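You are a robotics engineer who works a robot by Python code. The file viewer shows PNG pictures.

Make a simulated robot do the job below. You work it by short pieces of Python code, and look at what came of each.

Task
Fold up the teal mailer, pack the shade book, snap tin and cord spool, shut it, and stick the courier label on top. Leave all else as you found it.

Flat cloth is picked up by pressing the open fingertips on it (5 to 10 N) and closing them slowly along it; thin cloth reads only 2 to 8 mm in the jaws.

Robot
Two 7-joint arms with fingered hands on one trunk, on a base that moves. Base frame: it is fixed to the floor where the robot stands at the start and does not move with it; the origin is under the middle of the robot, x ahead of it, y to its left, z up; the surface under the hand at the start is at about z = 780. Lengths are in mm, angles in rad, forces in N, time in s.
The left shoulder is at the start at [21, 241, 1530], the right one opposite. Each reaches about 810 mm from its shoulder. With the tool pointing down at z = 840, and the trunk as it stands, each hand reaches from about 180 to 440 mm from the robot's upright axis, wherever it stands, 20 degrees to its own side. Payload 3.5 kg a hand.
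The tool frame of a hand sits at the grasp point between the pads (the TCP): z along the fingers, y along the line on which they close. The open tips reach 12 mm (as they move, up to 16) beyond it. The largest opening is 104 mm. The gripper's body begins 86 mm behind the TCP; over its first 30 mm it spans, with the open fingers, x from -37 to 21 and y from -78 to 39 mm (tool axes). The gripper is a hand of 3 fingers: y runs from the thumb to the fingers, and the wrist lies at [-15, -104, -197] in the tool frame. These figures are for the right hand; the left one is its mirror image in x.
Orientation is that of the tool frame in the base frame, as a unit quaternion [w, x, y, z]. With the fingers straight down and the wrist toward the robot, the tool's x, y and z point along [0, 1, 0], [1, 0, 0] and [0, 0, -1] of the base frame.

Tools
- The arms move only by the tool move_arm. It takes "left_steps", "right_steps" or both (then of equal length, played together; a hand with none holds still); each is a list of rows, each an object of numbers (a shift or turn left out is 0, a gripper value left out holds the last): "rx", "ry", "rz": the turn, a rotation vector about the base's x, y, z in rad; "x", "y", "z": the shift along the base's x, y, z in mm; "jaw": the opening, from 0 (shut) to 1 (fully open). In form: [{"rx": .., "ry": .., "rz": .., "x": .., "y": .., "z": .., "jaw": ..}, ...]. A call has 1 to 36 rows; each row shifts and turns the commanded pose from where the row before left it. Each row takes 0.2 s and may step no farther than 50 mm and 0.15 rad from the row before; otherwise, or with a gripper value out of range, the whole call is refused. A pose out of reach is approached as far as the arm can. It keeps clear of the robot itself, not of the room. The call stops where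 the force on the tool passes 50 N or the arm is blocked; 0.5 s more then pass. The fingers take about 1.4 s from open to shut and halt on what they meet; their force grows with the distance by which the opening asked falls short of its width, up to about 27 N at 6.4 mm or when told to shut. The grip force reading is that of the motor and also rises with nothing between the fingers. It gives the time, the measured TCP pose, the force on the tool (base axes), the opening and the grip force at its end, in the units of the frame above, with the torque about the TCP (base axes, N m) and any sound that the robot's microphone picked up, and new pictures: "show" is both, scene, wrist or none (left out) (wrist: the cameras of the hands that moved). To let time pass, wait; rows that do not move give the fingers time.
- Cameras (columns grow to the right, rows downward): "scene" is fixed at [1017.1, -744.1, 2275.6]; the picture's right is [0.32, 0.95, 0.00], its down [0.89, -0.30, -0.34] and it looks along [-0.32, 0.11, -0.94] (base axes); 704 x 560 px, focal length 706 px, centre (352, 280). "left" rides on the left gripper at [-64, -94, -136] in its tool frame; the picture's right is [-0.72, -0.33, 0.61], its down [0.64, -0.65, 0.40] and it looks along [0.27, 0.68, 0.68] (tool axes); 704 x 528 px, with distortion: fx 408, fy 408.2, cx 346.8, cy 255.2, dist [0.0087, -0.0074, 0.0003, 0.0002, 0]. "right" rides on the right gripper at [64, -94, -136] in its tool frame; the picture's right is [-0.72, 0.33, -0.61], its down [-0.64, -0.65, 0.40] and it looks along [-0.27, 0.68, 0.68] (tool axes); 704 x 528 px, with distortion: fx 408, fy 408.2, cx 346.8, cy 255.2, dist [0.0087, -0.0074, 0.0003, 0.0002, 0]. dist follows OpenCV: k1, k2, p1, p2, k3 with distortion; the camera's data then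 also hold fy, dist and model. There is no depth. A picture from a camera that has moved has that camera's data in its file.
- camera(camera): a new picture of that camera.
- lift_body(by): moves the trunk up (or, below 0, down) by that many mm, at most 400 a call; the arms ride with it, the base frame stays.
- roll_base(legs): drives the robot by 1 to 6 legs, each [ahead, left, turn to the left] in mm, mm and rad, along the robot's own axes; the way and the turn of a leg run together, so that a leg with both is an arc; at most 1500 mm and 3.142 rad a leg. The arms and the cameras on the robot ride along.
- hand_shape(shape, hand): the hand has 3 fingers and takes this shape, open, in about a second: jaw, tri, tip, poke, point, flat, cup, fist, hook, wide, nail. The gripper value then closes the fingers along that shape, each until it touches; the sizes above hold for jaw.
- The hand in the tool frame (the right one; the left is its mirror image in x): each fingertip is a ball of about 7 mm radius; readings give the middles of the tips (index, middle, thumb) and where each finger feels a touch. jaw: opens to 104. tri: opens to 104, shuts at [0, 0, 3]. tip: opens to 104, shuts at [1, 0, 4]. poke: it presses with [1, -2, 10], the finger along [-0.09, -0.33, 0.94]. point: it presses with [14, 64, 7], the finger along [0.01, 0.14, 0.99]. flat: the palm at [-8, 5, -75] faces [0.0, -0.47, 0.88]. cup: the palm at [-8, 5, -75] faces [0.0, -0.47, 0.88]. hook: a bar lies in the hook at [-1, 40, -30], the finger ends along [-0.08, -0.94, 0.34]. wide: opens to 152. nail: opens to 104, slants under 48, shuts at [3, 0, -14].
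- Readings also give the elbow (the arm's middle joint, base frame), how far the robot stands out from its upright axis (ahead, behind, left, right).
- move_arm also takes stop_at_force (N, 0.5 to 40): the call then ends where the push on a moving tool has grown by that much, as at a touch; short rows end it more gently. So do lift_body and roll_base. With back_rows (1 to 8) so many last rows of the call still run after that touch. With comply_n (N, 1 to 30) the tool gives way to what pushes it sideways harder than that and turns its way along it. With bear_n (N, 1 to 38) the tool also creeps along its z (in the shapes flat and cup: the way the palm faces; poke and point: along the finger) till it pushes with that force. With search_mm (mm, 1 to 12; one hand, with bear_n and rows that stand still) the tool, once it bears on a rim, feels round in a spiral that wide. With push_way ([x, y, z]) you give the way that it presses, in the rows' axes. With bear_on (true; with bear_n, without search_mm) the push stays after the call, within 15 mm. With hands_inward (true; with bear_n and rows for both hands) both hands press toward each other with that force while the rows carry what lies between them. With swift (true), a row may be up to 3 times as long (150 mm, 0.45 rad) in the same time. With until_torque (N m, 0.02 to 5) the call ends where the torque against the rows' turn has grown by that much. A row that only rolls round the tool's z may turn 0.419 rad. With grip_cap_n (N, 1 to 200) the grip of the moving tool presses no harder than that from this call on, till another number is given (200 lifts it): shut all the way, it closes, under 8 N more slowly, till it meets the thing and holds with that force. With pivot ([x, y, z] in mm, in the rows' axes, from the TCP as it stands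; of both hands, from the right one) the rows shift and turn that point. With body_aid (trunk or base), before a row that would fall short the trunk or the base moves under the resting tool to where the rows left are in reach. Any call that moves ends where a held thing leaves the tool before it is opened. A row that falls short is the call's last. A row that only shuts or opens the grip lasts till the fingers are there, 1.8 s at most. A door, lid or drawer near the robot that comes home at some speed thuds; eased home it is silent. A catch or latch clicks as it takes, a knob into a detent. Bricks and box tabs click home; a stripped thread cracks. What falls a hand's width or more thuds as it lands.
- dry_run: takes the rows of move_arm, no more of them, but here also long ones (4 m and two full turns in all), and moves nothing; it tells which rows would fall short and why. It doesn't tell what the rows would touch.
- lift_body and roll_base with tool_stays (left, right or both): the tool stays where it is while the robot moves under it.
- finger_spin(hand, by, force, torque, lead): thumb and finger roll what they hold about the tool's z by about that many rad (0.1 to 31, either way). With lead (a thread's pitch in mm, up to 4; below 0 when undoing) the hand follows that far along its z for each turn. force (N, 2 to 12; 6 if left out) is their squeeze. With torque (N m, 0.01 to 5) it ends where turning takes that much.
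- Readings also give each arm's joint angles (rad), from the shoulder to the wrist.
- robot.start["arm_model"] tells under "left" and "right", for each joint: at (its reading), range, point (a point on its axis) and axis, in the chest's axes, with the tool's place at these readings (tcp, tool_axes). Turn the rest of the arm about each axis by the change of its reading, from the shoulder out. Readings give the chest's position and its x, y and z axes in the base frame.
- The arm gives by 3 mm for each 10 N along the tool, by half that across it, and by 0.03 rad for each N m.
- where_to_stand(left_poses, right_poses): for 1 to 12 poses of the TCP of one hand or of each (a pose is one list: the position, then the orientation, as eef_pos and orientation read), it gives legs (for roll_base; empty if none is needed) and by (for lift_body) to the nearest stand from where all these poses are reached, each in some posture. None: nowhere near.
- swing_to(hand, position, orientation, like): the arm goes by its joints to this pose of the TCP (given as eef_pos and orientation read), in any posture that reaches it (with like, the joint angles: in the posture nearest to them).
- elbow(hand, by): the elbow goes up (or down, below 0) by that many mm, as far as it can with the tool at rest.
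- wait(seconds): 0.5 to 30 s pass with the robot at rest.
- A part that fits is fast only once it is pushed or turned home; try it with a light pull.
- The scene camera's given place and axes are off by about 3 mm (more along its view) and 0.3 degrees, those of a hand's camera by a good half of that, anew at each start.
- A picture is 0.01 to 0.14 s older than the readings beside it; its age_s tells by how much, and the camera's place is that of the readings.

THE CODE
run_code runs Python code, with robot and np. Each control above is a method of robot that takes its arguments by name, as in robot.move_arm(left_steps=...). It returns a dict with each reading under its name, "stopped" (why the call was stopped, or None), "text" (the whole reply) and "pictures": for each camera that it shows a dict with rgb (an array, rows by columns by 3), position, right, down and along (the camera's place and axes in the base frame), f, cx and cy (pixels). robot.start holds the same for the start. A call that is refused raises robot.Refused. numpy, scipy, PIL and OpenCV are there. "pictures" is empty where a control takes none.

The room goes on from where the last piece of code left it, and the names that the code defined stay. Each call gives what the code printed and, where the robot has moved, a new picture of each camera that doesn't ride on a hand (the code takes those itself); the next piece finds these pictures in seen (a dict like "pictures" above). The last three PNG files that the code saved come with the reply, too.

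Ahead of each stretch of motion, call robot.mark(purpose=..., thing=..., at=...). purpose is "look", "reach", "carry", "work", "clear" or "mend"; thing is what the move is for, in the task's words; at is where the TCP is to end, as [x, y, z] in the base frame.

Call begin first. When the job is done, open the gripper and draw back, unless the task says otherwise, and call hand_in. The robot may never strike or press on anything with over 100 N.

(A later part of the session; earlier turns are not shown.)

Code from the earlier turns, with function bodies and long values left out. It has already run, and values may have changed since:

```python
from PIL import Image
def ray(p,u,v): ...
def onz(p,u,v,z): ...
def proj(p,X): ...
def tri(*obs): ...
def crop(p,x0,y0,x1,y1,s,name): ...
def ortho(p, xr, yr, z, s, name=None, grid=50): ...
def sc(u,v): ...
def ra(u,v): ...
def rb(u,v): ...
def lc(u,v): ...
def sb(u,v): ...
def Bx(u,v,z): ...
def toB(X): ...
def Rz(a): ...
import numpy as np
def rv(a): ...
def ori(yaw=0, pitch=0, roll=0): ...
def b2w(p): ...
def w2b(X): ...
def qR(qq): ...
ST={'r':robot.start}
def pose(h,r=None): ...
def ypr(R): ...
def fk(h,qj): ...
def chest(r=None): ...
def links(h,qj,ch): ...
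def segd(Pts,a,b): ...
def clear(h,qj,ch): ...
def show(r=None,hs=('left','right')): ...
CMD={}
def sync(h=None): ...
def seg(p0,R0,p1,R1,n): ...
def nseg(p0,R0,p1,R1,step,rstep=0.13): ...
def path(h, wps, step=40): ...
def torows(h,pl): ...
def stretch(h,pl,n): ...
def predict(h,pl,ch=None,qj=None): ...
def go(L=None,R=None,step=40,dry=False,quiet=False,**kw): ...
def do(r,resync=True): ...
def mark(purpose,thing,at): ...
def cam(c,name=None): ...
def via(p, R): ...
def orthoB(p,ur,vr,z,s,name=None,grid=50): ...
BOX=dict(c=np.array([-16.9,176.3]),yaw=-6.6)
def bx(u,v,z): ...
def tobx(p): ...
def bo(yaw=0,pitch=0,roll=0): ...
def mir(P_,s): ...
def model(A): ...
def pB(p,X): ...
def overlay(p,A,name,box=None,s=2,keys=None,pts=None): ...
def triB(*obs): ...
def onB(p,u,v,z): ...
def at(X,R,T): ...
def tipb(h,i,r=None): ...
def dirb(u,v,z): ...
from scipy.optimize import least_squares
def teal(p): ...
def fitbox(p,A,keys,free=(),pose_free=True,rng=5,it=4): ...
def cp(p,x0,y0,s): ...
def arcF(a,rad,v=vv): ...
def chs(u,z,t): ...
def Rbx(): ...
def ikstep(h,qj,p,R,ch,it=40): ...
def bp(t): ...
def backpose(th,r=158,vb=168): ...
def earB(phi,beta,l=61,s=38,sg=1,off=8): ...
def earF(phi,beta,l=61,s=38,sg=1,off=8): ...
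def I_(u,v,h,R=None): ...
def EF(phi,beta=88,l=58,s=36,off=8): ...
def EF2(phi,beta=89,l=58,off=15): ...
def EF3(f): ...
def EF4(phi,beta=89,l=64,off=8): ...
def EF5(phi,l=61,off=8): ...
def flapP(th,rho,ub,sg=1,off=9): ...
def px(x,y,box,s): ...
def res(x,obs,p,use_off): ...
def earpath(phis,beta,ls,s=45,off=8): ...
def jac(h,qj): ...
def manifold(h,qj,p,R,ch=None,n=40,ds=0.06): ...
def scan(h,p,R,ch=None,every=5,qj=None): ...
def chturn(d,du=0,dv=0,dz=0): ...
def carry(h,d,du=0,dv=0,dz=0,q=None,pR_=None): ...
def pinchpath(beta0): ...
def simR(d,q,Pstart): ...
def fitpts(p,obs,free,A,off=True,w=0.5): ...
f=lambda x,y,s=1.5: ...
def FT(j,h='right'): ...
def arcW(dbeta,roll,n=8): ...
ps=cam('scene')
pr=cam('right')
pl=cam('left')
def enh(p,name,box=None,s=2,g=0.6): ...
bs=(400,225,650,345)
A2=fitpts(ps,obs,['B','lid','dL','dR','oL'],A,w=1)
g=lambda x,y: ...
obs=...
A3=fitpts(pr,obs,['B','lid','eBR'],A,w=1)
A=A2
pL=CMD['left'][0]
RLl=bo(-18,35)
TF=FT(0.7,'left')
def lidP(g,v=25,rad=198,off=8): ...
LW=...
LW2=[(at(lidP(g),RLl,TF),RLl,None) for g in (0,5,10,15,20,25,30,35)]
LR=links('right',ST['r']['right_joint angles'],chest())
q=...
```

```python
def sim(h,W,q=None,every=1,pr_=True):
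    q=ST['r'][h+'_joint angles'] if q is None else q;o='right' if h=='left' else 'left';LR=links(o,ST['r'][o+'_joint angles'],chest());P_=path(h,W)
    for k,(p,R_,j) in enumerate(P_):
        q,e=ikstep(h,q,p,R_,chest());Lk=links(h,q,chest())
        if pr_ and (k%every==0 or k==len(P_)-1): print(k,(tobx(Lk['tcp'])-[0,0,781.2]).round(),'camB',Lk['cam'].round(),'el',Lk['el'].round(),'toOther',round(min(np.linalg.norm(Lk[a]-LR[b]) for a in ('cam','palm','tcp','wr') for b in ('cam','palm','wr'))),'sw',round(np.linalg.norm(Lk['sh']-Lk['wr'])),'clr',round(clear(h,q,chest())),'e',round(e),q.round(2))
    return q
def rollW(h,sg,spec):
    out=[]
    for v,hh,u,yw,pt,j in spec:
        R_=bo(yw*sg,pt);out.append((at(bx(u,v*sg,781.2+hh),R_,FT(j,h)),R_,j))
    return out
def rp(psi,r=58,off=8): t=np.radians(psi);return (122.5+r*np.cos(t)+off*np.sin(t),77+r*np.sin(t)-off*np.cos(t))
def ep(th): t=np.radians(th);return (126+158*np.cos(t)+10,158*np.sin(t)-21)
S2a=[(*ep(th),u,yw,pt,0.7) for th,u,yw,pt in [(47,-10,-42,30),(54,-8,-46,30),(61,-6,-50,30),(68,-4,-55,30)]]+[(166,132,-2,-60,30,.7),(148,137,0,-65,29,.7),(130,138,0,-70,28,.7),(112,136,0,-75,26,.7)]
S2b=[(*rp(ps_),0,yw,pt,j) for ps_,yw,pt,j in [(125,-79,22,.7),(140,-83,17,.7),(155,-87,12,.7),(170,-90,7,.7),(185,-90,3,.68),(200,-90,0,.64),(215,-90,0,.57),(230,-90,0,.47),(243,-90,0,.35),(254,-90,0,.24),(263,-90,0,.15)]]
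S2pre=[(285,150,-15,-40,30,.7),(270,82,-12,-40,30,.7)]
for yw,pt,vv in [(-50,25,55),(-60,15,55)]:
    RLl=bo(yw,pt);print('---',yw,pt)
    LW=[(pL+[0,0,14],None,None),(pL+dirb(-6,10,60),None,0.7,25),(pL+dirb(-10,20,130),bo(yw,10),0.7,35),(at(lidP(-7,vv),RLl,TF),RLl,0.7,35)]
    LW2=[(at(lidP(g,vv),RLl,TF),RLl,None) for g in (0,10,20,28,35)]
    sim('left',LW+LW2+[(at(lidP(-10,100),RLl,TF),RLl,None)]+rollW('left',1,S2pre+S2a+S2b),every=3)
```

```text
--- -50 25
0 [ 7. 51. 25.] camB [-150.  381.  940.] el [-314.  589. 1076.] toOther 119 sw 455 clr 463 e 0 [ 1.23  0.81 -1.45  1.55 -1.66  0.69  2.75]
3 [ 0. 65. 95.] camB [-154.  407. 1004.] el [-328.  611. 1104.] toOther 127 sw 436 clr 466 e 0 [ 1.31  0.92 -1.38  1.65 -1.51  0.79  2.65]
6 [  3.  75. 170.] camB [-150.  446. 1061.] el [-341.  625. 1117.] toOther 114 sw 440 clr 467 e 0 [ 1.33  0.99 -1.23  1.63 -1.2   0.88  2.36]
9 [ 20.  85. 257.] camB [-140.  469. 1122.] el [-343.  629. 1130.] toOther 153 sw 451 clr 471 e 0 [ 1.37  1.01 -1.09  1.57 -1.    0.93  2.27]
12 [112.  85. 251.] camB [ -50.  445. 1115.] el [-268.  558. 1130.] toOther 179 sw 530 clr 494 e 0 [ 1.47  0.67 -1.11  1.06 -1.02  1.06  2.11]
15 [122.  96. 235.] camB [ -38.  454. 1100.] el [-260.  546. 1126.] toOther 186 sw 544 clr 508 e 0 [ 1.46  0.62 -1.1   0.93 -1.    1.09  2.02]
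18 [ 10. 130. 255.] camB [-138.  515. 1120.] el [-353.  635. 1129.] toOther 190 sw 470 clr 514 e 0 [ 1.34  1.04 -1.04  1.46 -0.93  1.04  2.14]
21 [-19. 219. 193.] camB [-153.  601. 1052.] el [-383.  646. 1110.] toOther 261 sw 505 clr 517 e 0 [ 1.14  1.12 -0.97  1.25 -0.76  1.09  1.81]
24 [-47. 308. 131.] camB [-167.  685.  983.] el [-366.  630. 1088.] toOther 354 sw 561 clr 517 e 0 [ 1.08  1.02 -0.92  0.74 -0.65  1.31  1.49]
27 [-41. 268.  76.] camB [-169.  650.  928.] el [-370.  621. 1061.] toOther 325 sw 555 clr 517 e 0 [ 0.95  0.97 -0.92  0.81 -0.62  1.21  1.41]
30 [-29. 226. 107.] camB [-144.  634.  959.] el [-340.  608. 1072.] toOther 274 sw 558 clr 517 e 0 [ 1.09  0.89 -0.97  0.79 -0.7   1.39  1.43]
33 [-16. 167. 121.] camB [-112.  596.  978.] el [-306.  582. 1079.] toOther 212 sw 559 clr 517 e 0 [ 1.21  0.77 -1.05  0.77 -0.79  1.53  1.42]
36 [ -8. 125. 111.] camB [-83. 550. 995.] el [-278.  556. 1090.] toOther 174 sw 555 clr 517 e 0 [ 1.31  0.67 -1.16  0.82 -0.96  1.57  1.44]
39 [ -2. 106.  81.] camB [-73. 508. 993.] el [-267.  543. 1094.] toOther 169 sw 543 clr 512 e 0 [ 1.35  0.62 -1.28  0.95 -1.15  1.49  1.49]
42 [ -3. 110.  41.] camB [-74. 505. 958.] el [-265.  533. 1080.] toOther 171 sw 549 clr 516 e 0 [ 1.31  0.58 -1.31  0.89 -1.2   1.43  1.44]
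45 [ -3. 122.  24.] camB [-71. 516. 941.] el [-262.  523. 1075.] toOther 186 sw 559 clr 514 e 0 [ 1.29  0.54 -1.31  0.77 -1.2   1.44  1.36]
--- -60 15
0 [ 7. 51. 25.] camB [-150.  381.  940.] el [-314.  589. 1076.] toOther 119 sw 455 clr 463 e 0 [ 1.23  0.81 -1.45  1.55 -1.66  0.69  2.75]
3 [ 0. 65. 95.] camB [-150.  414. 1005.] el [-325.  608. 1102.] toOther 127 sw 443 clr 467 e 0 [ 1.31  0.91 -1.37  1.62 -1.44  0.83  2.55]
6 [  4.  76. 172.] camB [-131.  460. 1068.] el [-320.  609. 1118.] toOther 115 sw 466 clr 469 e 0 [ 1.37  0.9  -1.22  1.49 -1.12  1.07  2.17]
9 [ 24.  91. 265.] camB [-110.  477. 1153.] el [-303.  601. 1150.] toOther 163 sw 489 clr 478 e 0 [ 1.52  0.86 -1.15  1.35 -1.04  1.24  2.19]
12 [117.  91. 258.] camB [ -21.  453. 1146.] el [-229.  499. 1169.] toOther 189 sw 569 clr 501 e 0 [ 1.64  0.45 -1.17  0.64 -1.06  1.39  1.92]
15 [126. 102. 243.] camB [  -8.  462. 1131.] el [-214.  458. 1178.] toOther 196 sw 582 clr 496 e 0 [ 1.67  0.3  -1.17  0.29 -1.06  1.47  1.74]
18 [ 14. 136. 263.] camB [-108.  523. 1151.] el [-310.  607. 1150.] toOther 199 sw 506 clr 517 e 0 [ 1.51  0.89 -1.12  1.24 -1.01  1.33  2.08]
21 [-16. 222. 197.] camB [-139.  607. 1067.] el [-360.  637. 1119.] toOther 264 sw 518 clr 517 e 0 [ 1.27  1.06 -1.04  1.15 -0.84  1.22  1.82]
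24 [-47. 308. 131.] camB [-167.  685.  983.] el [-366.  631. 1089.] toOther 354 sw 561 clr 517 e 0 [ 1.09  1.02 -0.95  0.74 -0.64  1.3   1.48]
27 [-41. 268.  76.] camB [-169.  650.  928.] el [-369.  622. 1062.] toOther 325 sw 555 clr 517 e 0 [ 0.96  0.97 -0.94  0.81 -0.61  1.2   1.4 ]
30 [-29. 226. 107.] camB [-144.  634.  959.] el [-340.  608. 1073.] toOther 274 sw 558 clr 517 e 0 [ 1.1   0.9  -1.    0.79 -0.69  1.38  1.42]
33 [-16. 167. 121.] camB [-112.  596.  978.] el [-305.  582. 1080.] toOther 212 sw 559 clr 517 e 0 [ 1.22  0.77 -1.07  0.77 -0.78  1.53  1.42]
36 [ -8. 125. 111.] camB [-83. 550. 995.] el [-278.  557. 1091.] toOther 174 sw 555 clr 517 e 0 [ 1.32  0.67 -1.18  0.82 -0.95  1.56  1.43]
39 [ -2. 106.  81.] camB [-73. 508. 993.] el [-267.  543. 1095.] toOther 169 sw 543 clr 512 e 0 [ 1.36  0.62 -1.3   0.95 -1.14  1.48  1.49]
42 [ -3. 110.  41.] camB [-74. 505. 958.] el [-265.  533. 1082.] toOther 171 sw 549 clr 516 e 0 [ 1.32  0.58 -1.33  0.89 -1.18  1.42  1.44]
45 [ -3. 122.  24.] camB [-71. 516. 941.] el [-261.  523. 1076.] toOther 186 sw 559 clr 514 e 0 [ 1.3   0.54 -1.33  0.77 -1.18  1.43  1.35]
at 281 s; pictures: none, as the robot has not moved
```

```python
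b=onB(ps,679,210,780);print('cone base',b)
for z in (880,900,920,940): print(z,pB(ps,np.array([b[0],b[1],z])))
RLl=bo(-50,25);vv=50
LW=[(pL+[0,0,14],None,None),(pL+dirb(-6,10,60),None,0.7,25),(pL+dirb(-10,20,130),bo(-50,10),0.7,35),(at(lidP(-4,vv),RLl,TF),RLl,0.7,35)]
mark('reach','mailer lid',LW[-1][0])
r=go(L=LW);show(r,('right',))
print(tipb('left',0),tipb('left',1),r.get('left_touch'))
ps=cam('scene');overlay(ps,A,'s.png',box=(330,160,704,450),s=3)
pl=cam('left');overlay(pl,A,'l.png',s=1.5)
```

```text
cone base [-229.18917699  722.05089367  780.        ]
880 [[698.72178729 190.27278771]]
900 [[702.95541119 186.03672891]]
920 [[707.29370191 181.6959431 ]]
940 [[711.74058949 177.24649797]]
t 284.6 stopped: None {}
L [ -15.1  362.7 1027.4] ypr [-64.7  23.8  -0.3] F [ 0.5 -0.3  0. ] w 71.4 gf 0.0 jaw el [-333.  624. 1121.] clr 469
   tips [[-2.7, 322.8, 1041.0], [12.7, 330.3, 1041.1], [-32.3, 398.1, 1006.6]] q [1.35, 0.98, -1.08, 1.55, -1.04, 0.95, 2.28]
   extra {'right_still pressing with': 17, 'right_touch': [[6.2, 11.4, 0.4], [-7.7, 9.2, 5.9], [2.0, 6.6, -1.5]], "left joints allow a turn about the tool's z of": [5.411, -0.349], 'stops so far': 1}
t 284.6 stopped: None {}
R [-69.7 141.7 805.8] ypr [-68.6   0.5   5. ] F [-5.4 -0.3 17.8] w 9.7 gf 27.0 jaw el [-194.   -8. 1139.] clr 74
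   tips [[-59.7, 129.1, 804.0], [-72.3, 127.9, 798.9], [-67.3, 140.3, 807.2]] q [1.63, -0.18, -2.12, 1.23, 1.32, -1.61, 2.78]
   extra {'right_still pressing with': 17, 'right_touch': [[6.2, 11.4, 0.4], [-7.7, 9.2, 5.9], [2.0, 6.6, -1.5]], "left joints allow a turn about the tool's z of": [5.411, -0.349], 'stops so far': 1}
[  48.3   46.1 1041. ] [  61.3   57.2 1041.1] None
at 285 s; pictures: scene, s.png, l.png
```

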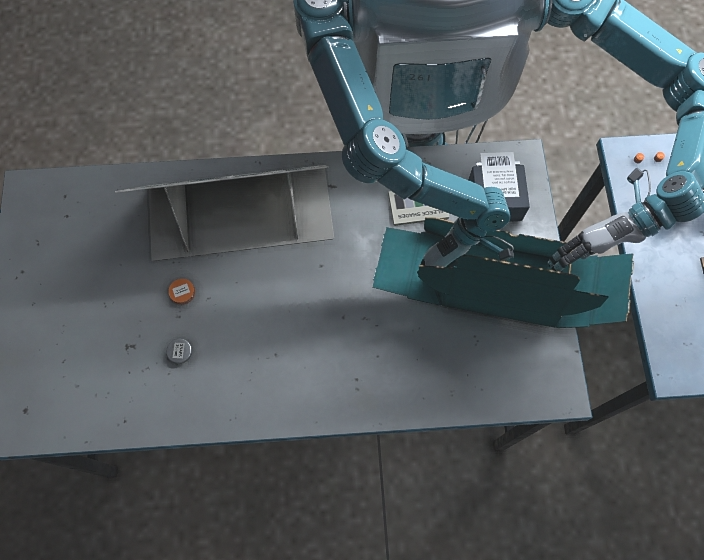

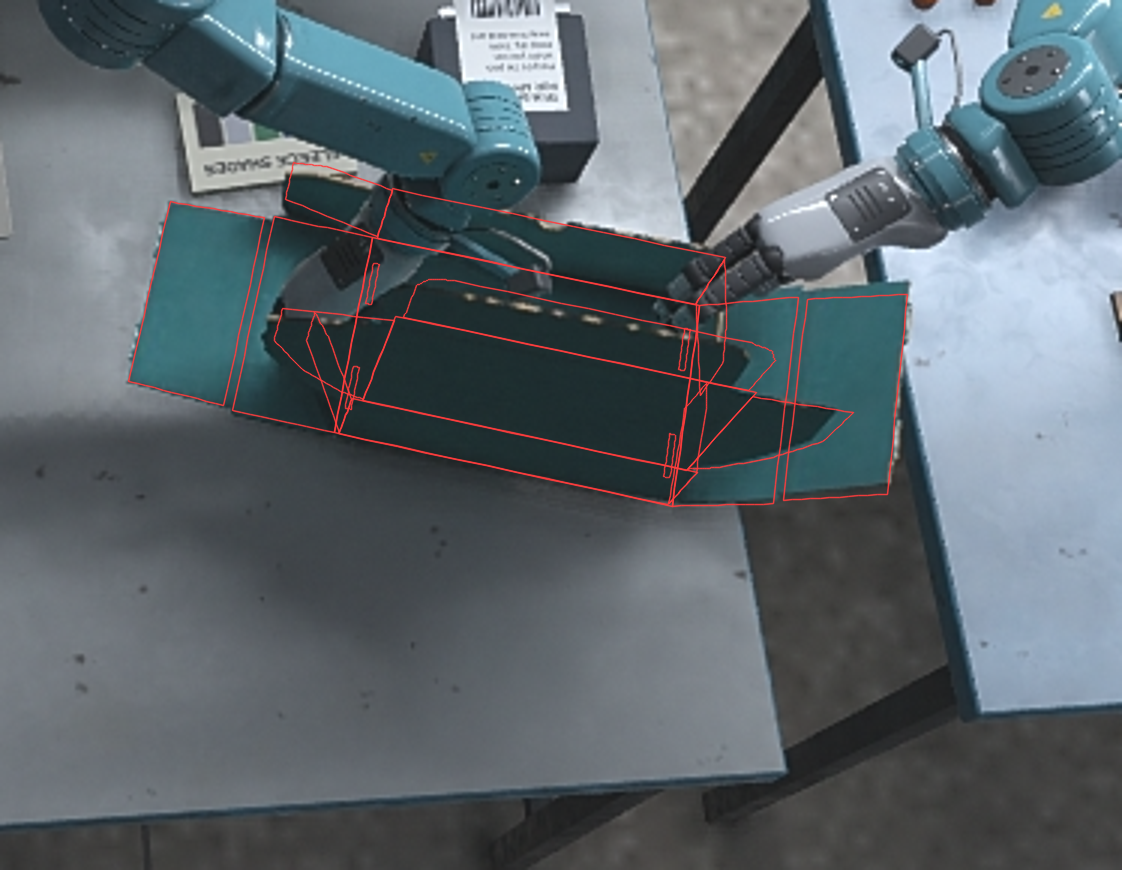

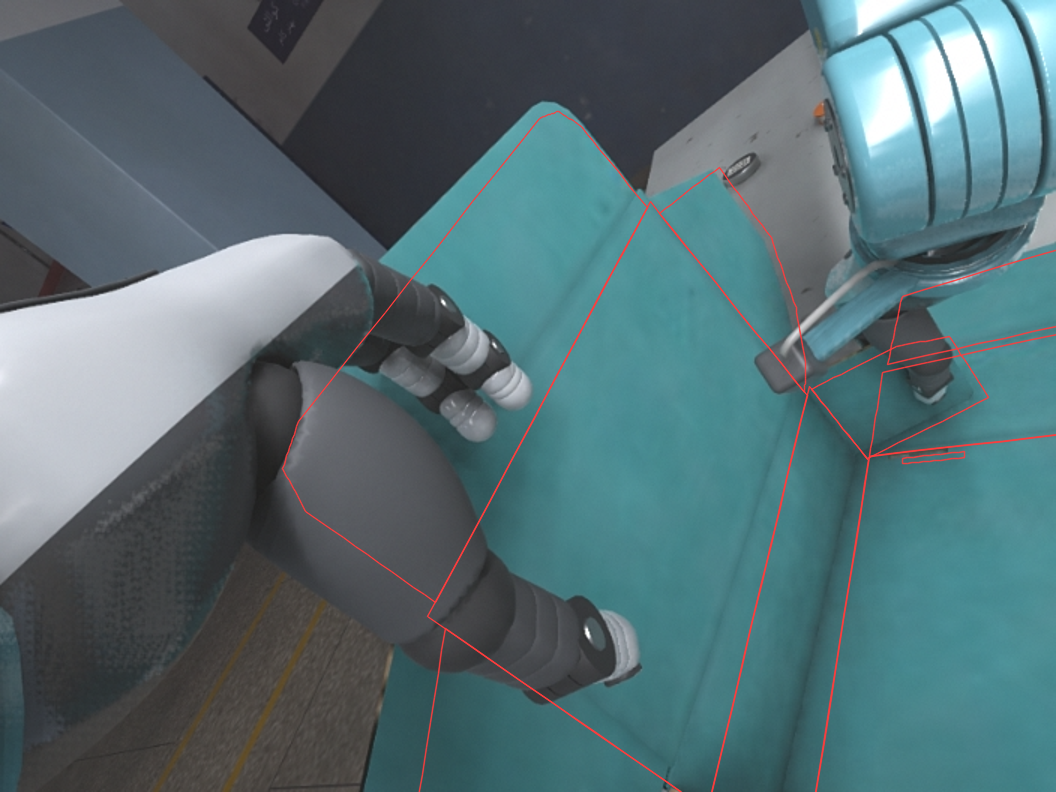

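```python
sync('left')
LW2=[(at(lidP(g,vv-5,rad=195),RLl,TF),RLl,None) for g in (0,6,12,18,24,29,33)]
d=go(L=LW2,dry=True)
mark('work','mailer lid',LW2[-1][0])
r=go(L=LW2,stop_at_force=4);show(r,('right',))
print(tipb('left',0),tipb('left',1),r.get('left_touch'))
ps=cam('scene');A['lid']=-33;overlay(ps,A,'s.png',box=(330,160,704,450),s=3)
pl=cam('left');overlay(pl,A,'l.png',s=1.5)
```

```text
left pred clr [466, 470, 476, 482, 488, 494, 499] maxerr 0 elbow [-237.  508. 1129.] q [ 1.48  0.48 -1.08  0.76 -1.04  1.11  1.98] sh-wr 560
7 rows; every row is in reach
left fingertips at the last pose, as now bent (base frame): [[783.0, -306.0, 1025.0], [800.0, -304.0, 1025.0], [778.0, -226.0, 989.0]]
t 290.5 stopped: None {}
L [ 102.7  325.2 1010.6] ypr [-64.9  25.   -0.1] F [-2.4 -0.7  1. ] w 71.9 gf 0.0 jaw el [-237.  510. 1129.] clr 499
   tips [[114.8, 285.6, 1025.0], [130.7, 292.2, 1026.4], [85.8, 360.3, 989.0]] q [1.48, 0.48, -1.08, 0.76, -1.04, 1.11, 1.98]
   extra {'left_touch': [None, [14.8, 46.2, 9.7], None], 'right_still pressing with': 17, 'right_touch': [[5.8, 10.5, 1.4], [-9.2, 7.7, 6.8], [1.4, 7.0, 0.3]], "left joints allow a turn about the tool's z of": [0.175, -0.524], 'stops so far': 1}
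t 290.5 stopped: None {}
R [-68.  141.6 806.1] ypr [-68.5   0.7   5.5] F [ 1.6  2.3 18. ] w 8.8 gf 26.9 jaw el [-196.   -6. 1138.] clr 74
   tips [[-58.0, 129.0, 804.4], [-73.3, 128.2, 799.9], [-64.6, 140.3, 807.8]] q [1.63, -0.19, -2.12, 1.22, 1.32, -1.6, 2.77]
   extra {'left_touch': [None, [14.8, 46.2, 9.7], None], 'right_still pressing with': 17, 'right_touch': [[5.8, 10.5, 1.4], [-9.2, 7.7, 6.8], [1.4, 7.0, 0.3]], "left joints allow a turn about the tool's z of": [0.175, -0.524], 'stops so far': 1}
[ 171.4   39.7 1025. ] [ 185.1   50.1 1026.4] [None, [14.8, 46.2, 9.7], None]
at 290 s; pictures: scene, s.png, l.png
```

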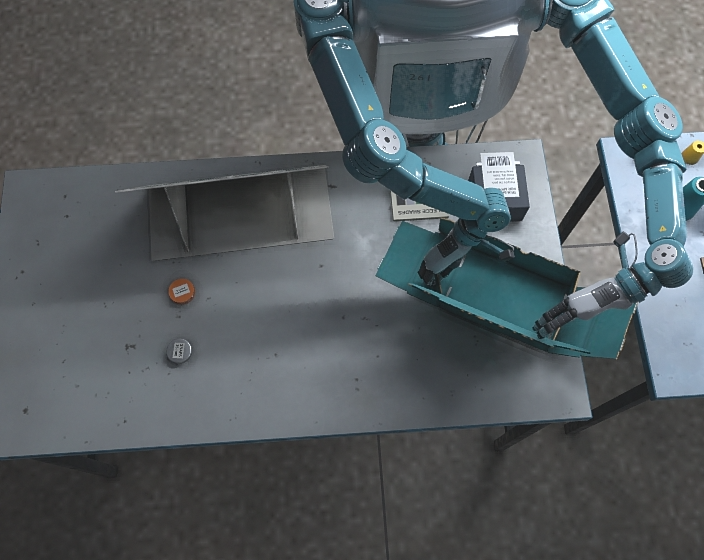

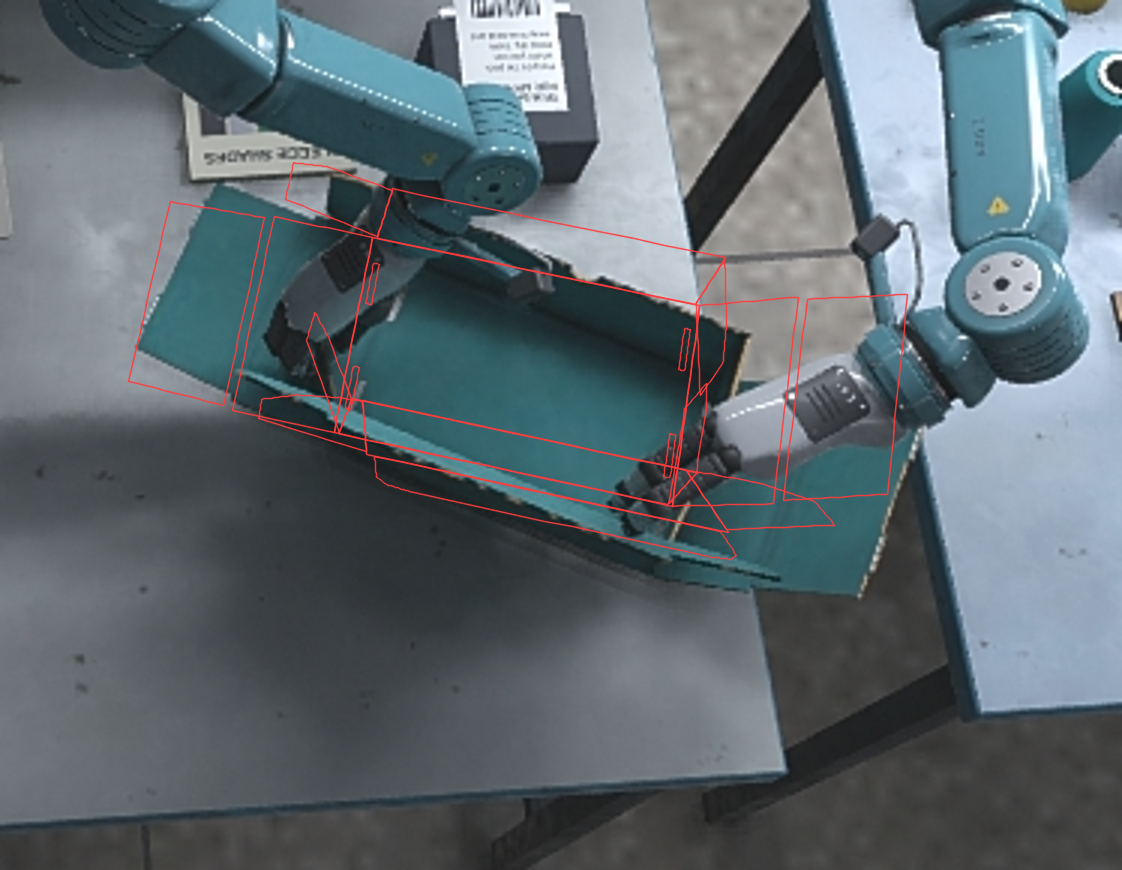

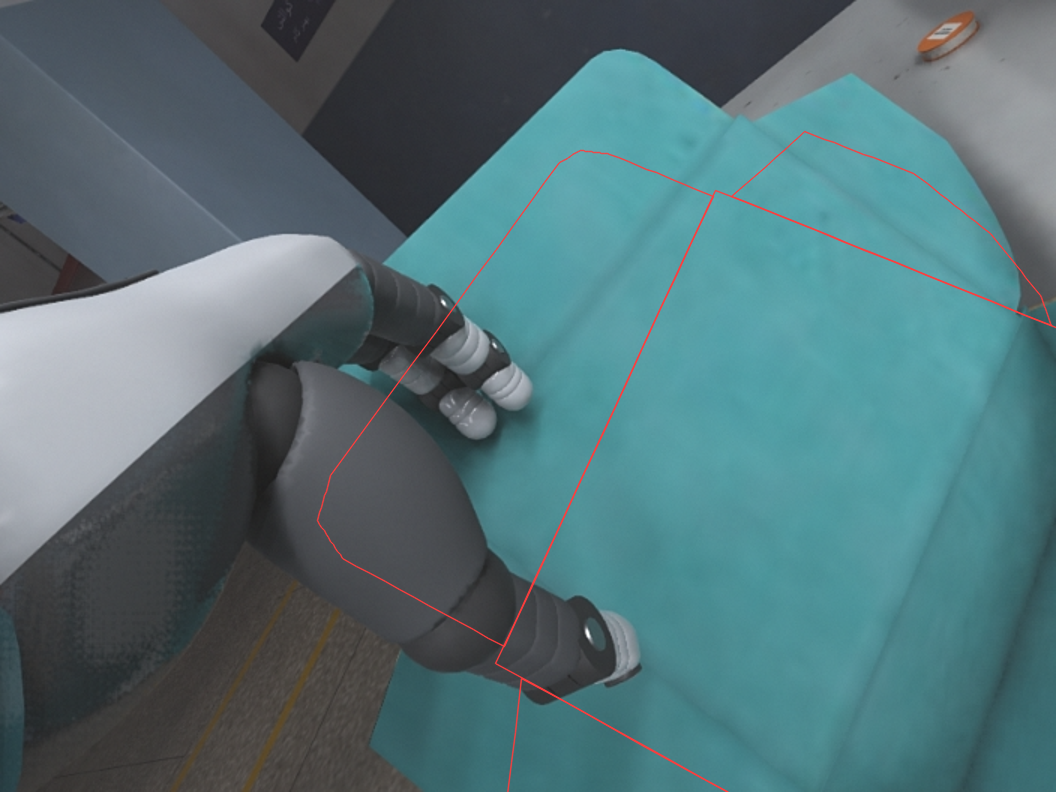

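```python
enh(ps,'s.png',box=(360,170,660,380),s=4.5,g=0.75)
pr=cam('right');enh(pr,'r.png',s=1.8,g=0.9)
```

```text
at 290 s; pictures: s.png, r.png
```

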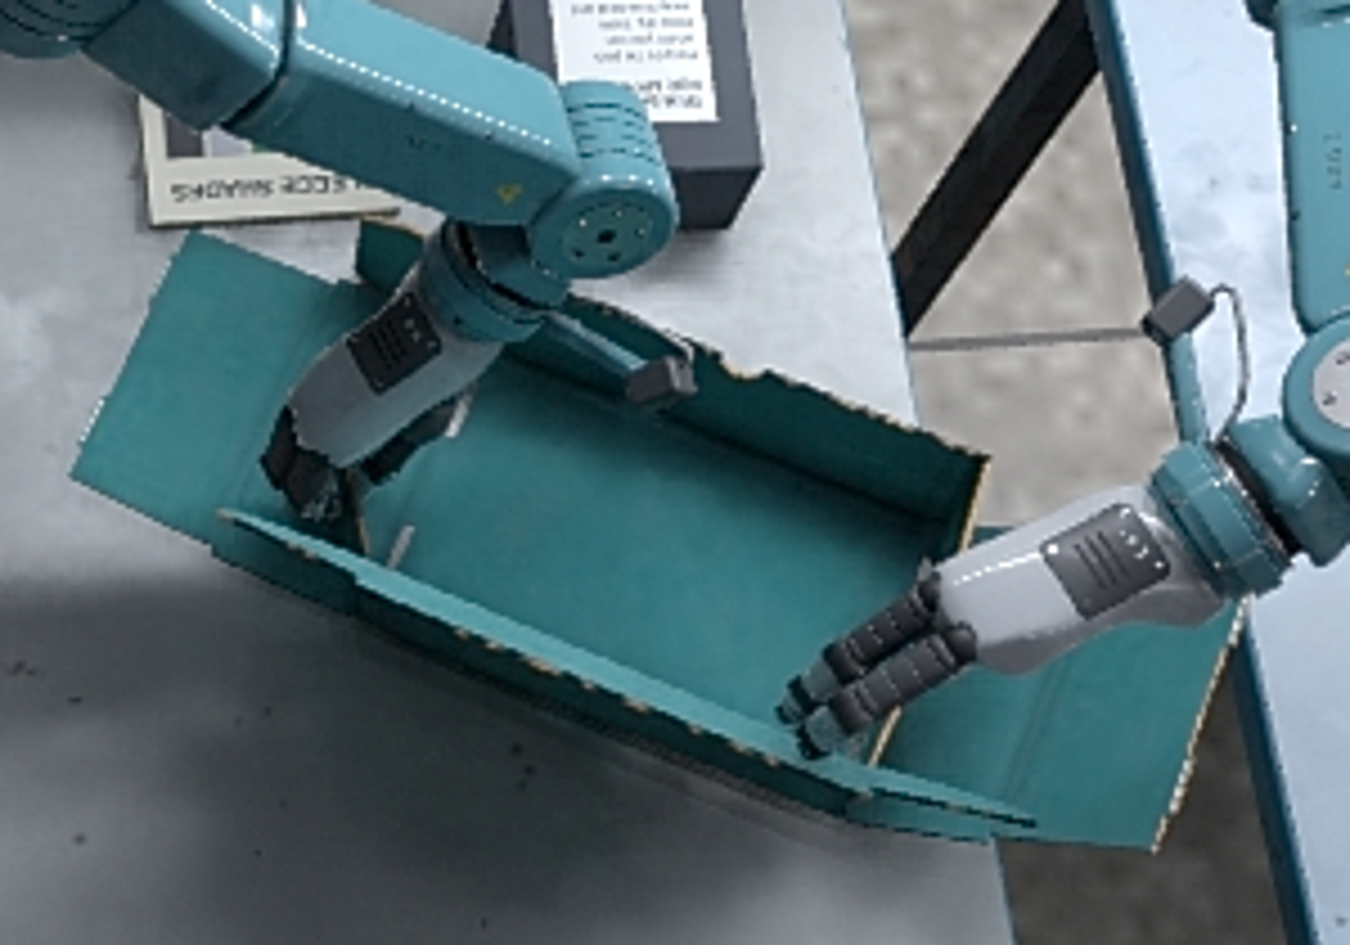

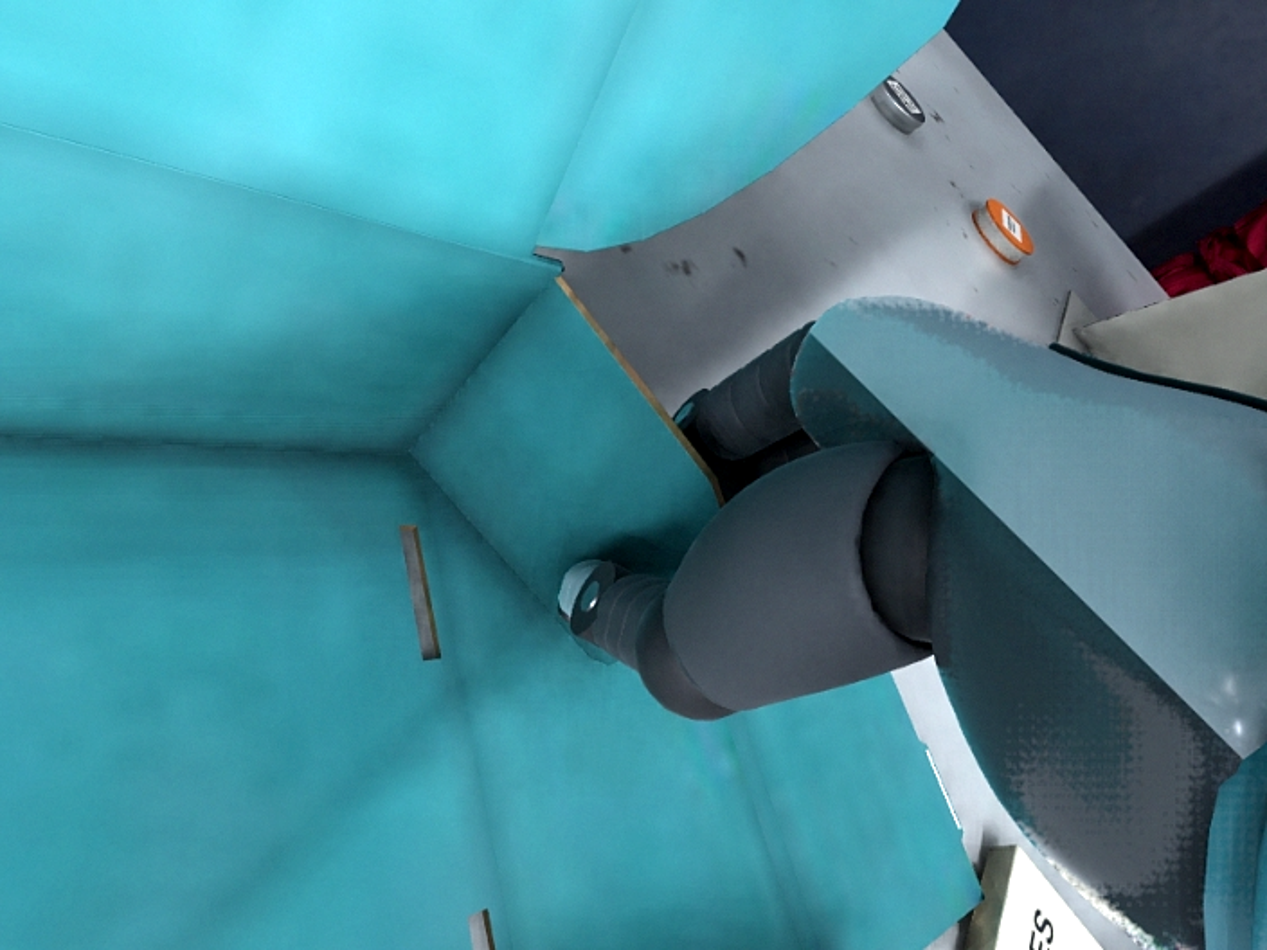

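```python
model0=model
def model(A):
    t=A.get('tilt',0)
    if not t: return model0(A)
    M=model0(dict(A,oR=A.get('oR',0)+t));H_=bx(0,-126,781.2);Rt=rv(dirb(1,0,0)*np.radians(t))
    return {k:(v-H_)@Rt.T+H_ for k,v in M.items()}
def fitall(obsl,free,A,pose_free=True,w=0.7):
    # obsl: list of (pic,obs,with_offset)
    def setx(x):
        k=0
        if pose_free: BOX['c']=np.array(x[:2]);BOX['yaw']=x[2];k=3
        return dict(A,**{f:x[k+i] for i,f in enumerate(free)}),x[k+len(free):]
    def res(x):
        A2,o=setx(x);M=model(A2);out=[];k=0
        for p,obs,off in obsl:
            d=np.zeros(3)
            if off: d=o[k:k+3];k+=3;out+=list(w*d)
            for (n,i),uv in obs: out+=list((pB(p,M[n][i]+d)[0]-uv)*(0.5 if off else 1))
        return np.array(out)
    x0=([*BOX['c'],BOX['yaw']] if pose_free else [])+[A.get(f,0) or 0.01 for f in free]+[0.]*3*sum(o[2] for o in obsl)
    s=least_squares(res,x0,loss='soft_l1');A2,o=setx(s.x)
    print('c',BOX['c'].round(1),'yaw',round(BOX['yaw'],2),{f:round(float(A2[f]),1) for f in free},'off',o.round(1),'res',s.fun.round(1))
    return A2
bs=(360,170,660,380);g=lambda x,y:px(x,y,bs,4.5)
obs=[(('iR',2),g(72,474)),(('iR',3),g(196,230)),(('oR',2),g(212,553)),(('base',1),g(358,612)),(('base',2),g(850,818)),(('oL',2),g(990,845)),(('iL',2),g(1154,851)),(('F',2),g(989,457)),(('dR',4),g(222,512)),(('dL',4),g(1036,825))]
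g2=lambda x,y:px(x,y,(0,0),1.8)
obr=[(('B',1),g2(564,268)),(('eBR',4),g2(558,280)),(('B',0),g2(411,452)),(('eBR',3),g2(718,484)),(('dR',3),g2(945,27)),(('slotR1',2),g2(416,526)),(('slotR1',3),g2(440,657)),(('iR',3),g2(982,899))]
g3=lambda x,y:px(x,y,(0,0),1.5)
obl=[(('dR',4),g3(851,73)),(('lid',1),g3(742,115)),(('dR',3),g3(948,142))]
BOX.update(c=np.array([-25,290.]),yaw=-27);A.update(lid=-20,tilt=1,eBR=73)
A=fitall([(ps,obs,False),(pr,obr,True),(pl,obl,True)],['tilt','B','lid','dL','oL','F','eBR'],A)
overlay(ps,A,'s.png',box=bs,s=4.5);overlay(pr,A,'r.png',s=1.5);overlay(pl,A,'l.png',s=1.5)
```

```text
c [-24.  291.6] yaw -26.96 {'tilt': 3.8, 'B': 90.5, 'lid': -25.0, 'dL': 12.2, 'oL': 40.5, 'F': 85.6, 'eBR': 55.2} off [ 0.2 -1.7 -0.4  0.9 -0.3  0.7] res [-0.3  0.8 -0.8 -0.   0.2 -0.3 -0.5  0.6 -1.2  0.  -0.3 -1.3  0.4  0.2
  0.5  0.2 -3.6  0.6  1.9  0.2  0.1 -1.2 -0.3  0.5  0.5  0.2 -0.6 -1.2
  0.3 -1.1 -0.7  1.5  0.   0.  -0.   0.   0.5 -0.6  0.3  0.6 -0.2  0.5
  0.6  0.1 -0.2  2.2  0.4 -1.6]
at 290 s; pictures: s.png, r.png, l.png
```

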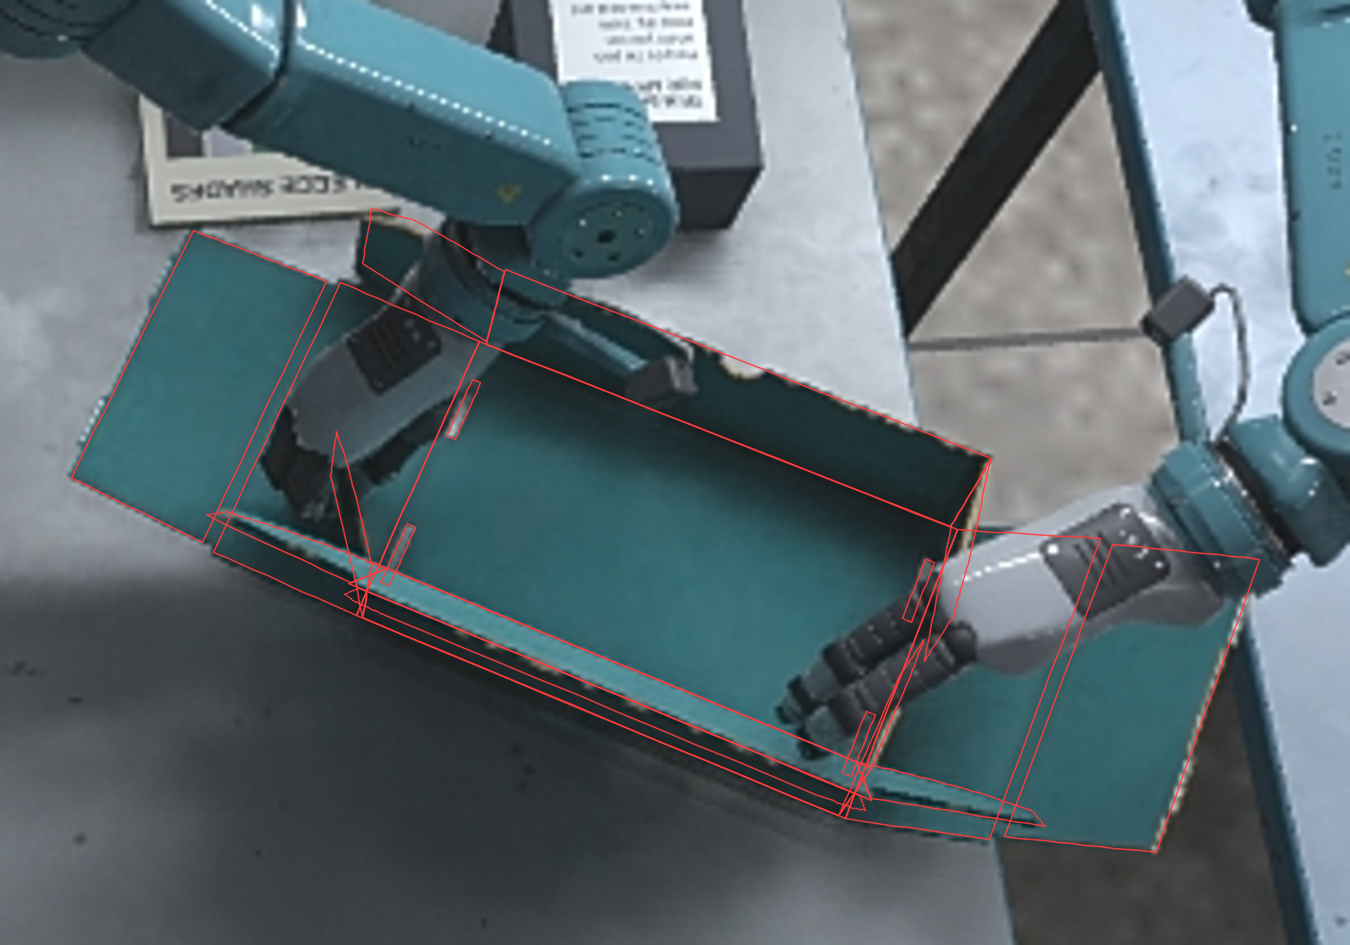

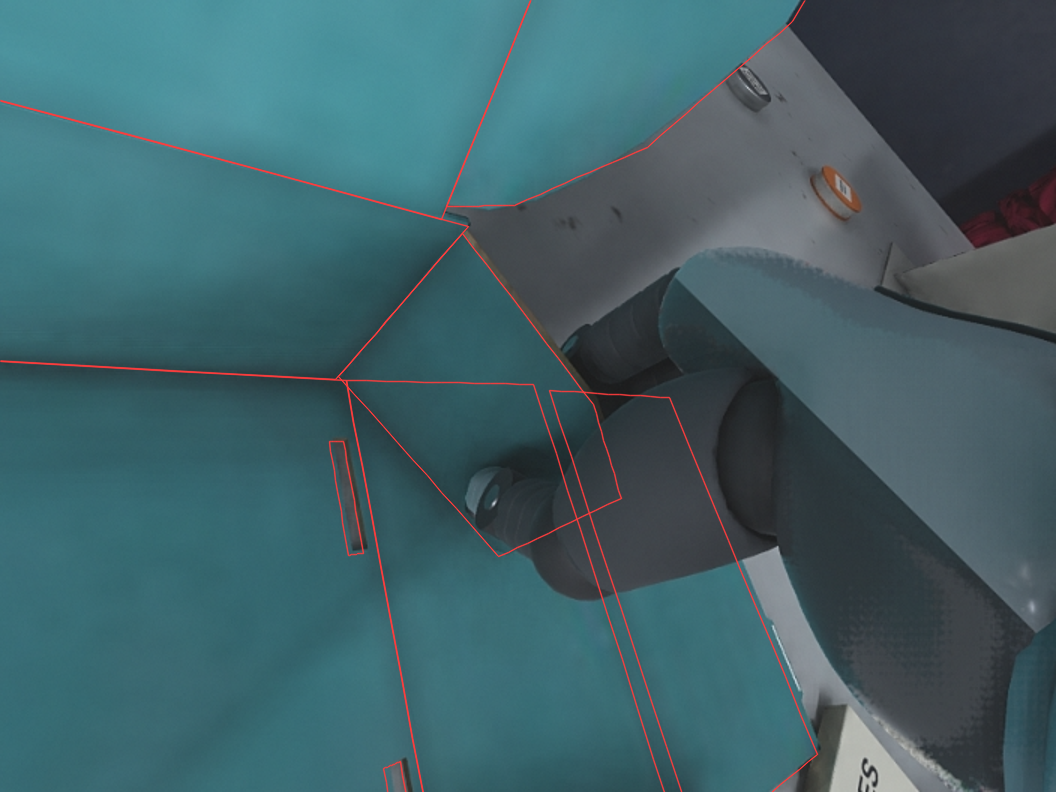

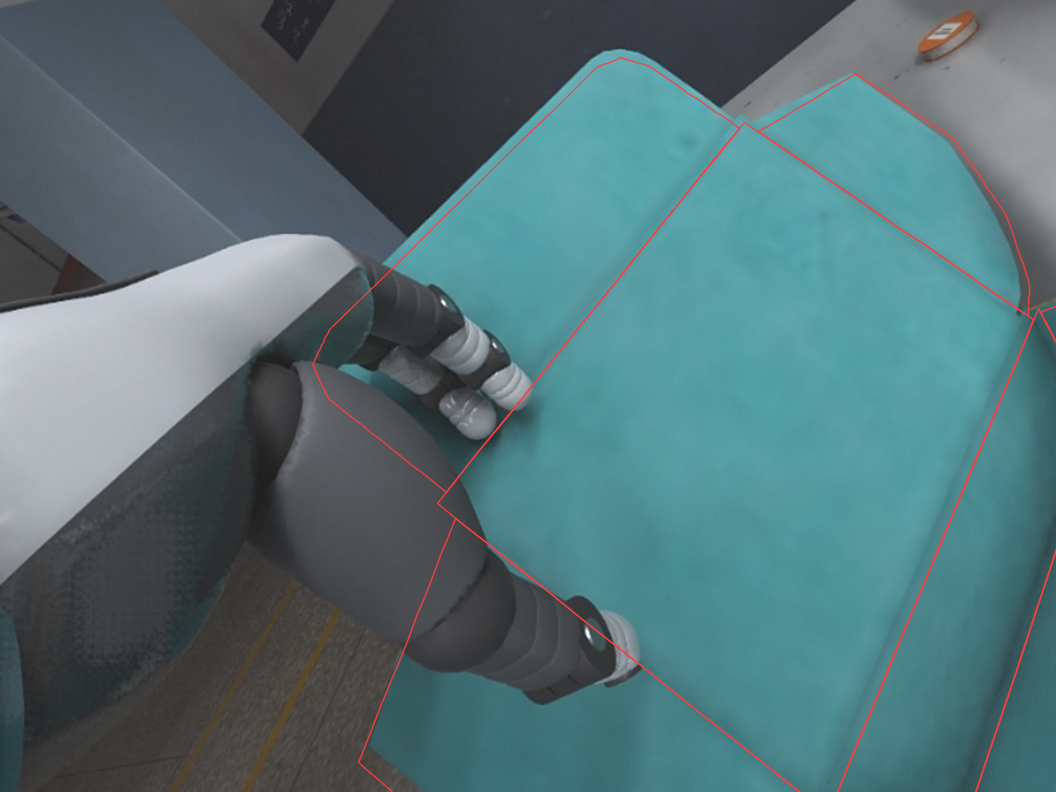

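```python
RLp=bo(-25,0)
tf=FT(0.7,'left')
pin=at(bx(-52,85,781.2+125),RLp,tf)
LW=[(at(lidP(8,60,rad=195),RLl,TF),RLl,None,20),(at(lidP(-8,65,rad=190),RLl,TF),RLl,None,30),(pin,RLp,0.7,35)]
sim('left',LW+[(at(bx(-55,85,781.2+36),RLp,tf),RLp,None)],every=2)
mark('mend','teal mailer',pin)
r=go(L=LW);show(r,('right',))
ps=cam('scene');A['lid']=-5;overlay(ps,A,'s.png',box=bs,s=4.5)
pl=cam('left');overlay(pl,A,'l.png',s=1.5);pr=cam('right');overlay(pr,A,'r.png',s=1.5)
```

```text
0 [ 88.  86. 238.] camB [ -26.  430. 1103.] el [-246.  526. 1128.] toOther 183 sw 550 clr 496 e 0 [ 1.48  0.54 -1.08  0.88 -1.04  1.09  2.04]
2 [ 65.  83. 256.] camB [ -47.  437. 1121.] el [-263.  552. 1130.] toOther 178 sw 530 clr 489 e 0 [ 1.47  0.65 -1.09  1.06 -1.05  1.06  2.13]
4 [ 12.  88. 249.] camB [ -93.  466. 1114.] el [-305.  597. 1122.] toOther 164 sw 494 clr 490 e 0 [ 1.38  0.84 -1.06  1.32 -1.02  1.02  2.18]
6 [-30.  93. 201.] camB [-126.  465. 1090.] el [-334.  621. 1125.] toOther 151 sw 461 clr 499 e 0 [ 1.37  0.97 -1.17  1.51 -1.18  0.94  2.38]
8 [-72.  99. 153.] camB [-156.  461. 1062.] el [-355.  636. 1128.] toOther 164 sw 434 clr 516 e 0 [ 1.36  1.06 -1.28  1.66 -1.38  0.91  2.59]
10 [-93. 101.  99.] camB [-170.  459. 1016.] el [-362.  638. 1119.] toOther 187 sw 428 clr 516 e 0 [ 1.31  1.08 -1.36  1.69 -1.5   0.85  2.67]
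12 [-95. 101.  39.] camB [-172.  460.  957.] el [-360.  630. 1096.] toOther 199 sw 445 clr 516 e 0 [ 1.2   1.03 -1.39  1.61 -1.51  0.73  2.59]
t 293.0 stopped: None {}
L [-63.1 424.8 907.4] ypr [-51.8   0.2  -0. ] F [-0.4  0.1 -0.7] w 72.5 gf 0.0 jaw el [-361.  643. 1124.] clr 515
   tips [[-40.9, 387.1, 903.3], [-26.5, 396.6, 903.5], [-90.8, 459.5, 904.1]] q [1.35, 1.1, -1.32, 1.73, -1.5, 0.91, 2.71]
   extra {'right_still pressing with': 17, 'right_touch': [[6.8, 11.5, 1.3], [-8.8, 6.8, 6.5], [2.5, 7.6, -1.1]], "left joints allow a turn about the tool's z of": [5.76, -0.175], 'stops so far': 1}
t 293.0 stopped: None {}
R [-67.8 141.3 806.1] ypr [-68.6   0.5   5.3] F [-0.1  1.6 15.4] w 8.7 gf 26.5 jaw el [-194.   -7. 1139.] clr 73
   tips [[-57.8, 128.7, 804.4], [-73.2, 128.0, 799.9], [-64.4, 140.0, 807.8]] q [1.63, -0.19, -2.12, 1.22, 1.32, -1.6, 2.77]
   extra {'right_still pressing with': 17, 'right_touch': [[6.8, 11.5, 1.3], [-8.8, 6.8, 6.5], [2.5, 7.6, -1.1]], "left joints allow a turn about the tool's z of": [5.76, -0.175], 'stops so far': 1}
at 293 s; pictures: scene, s.png, l.png, r.png
```

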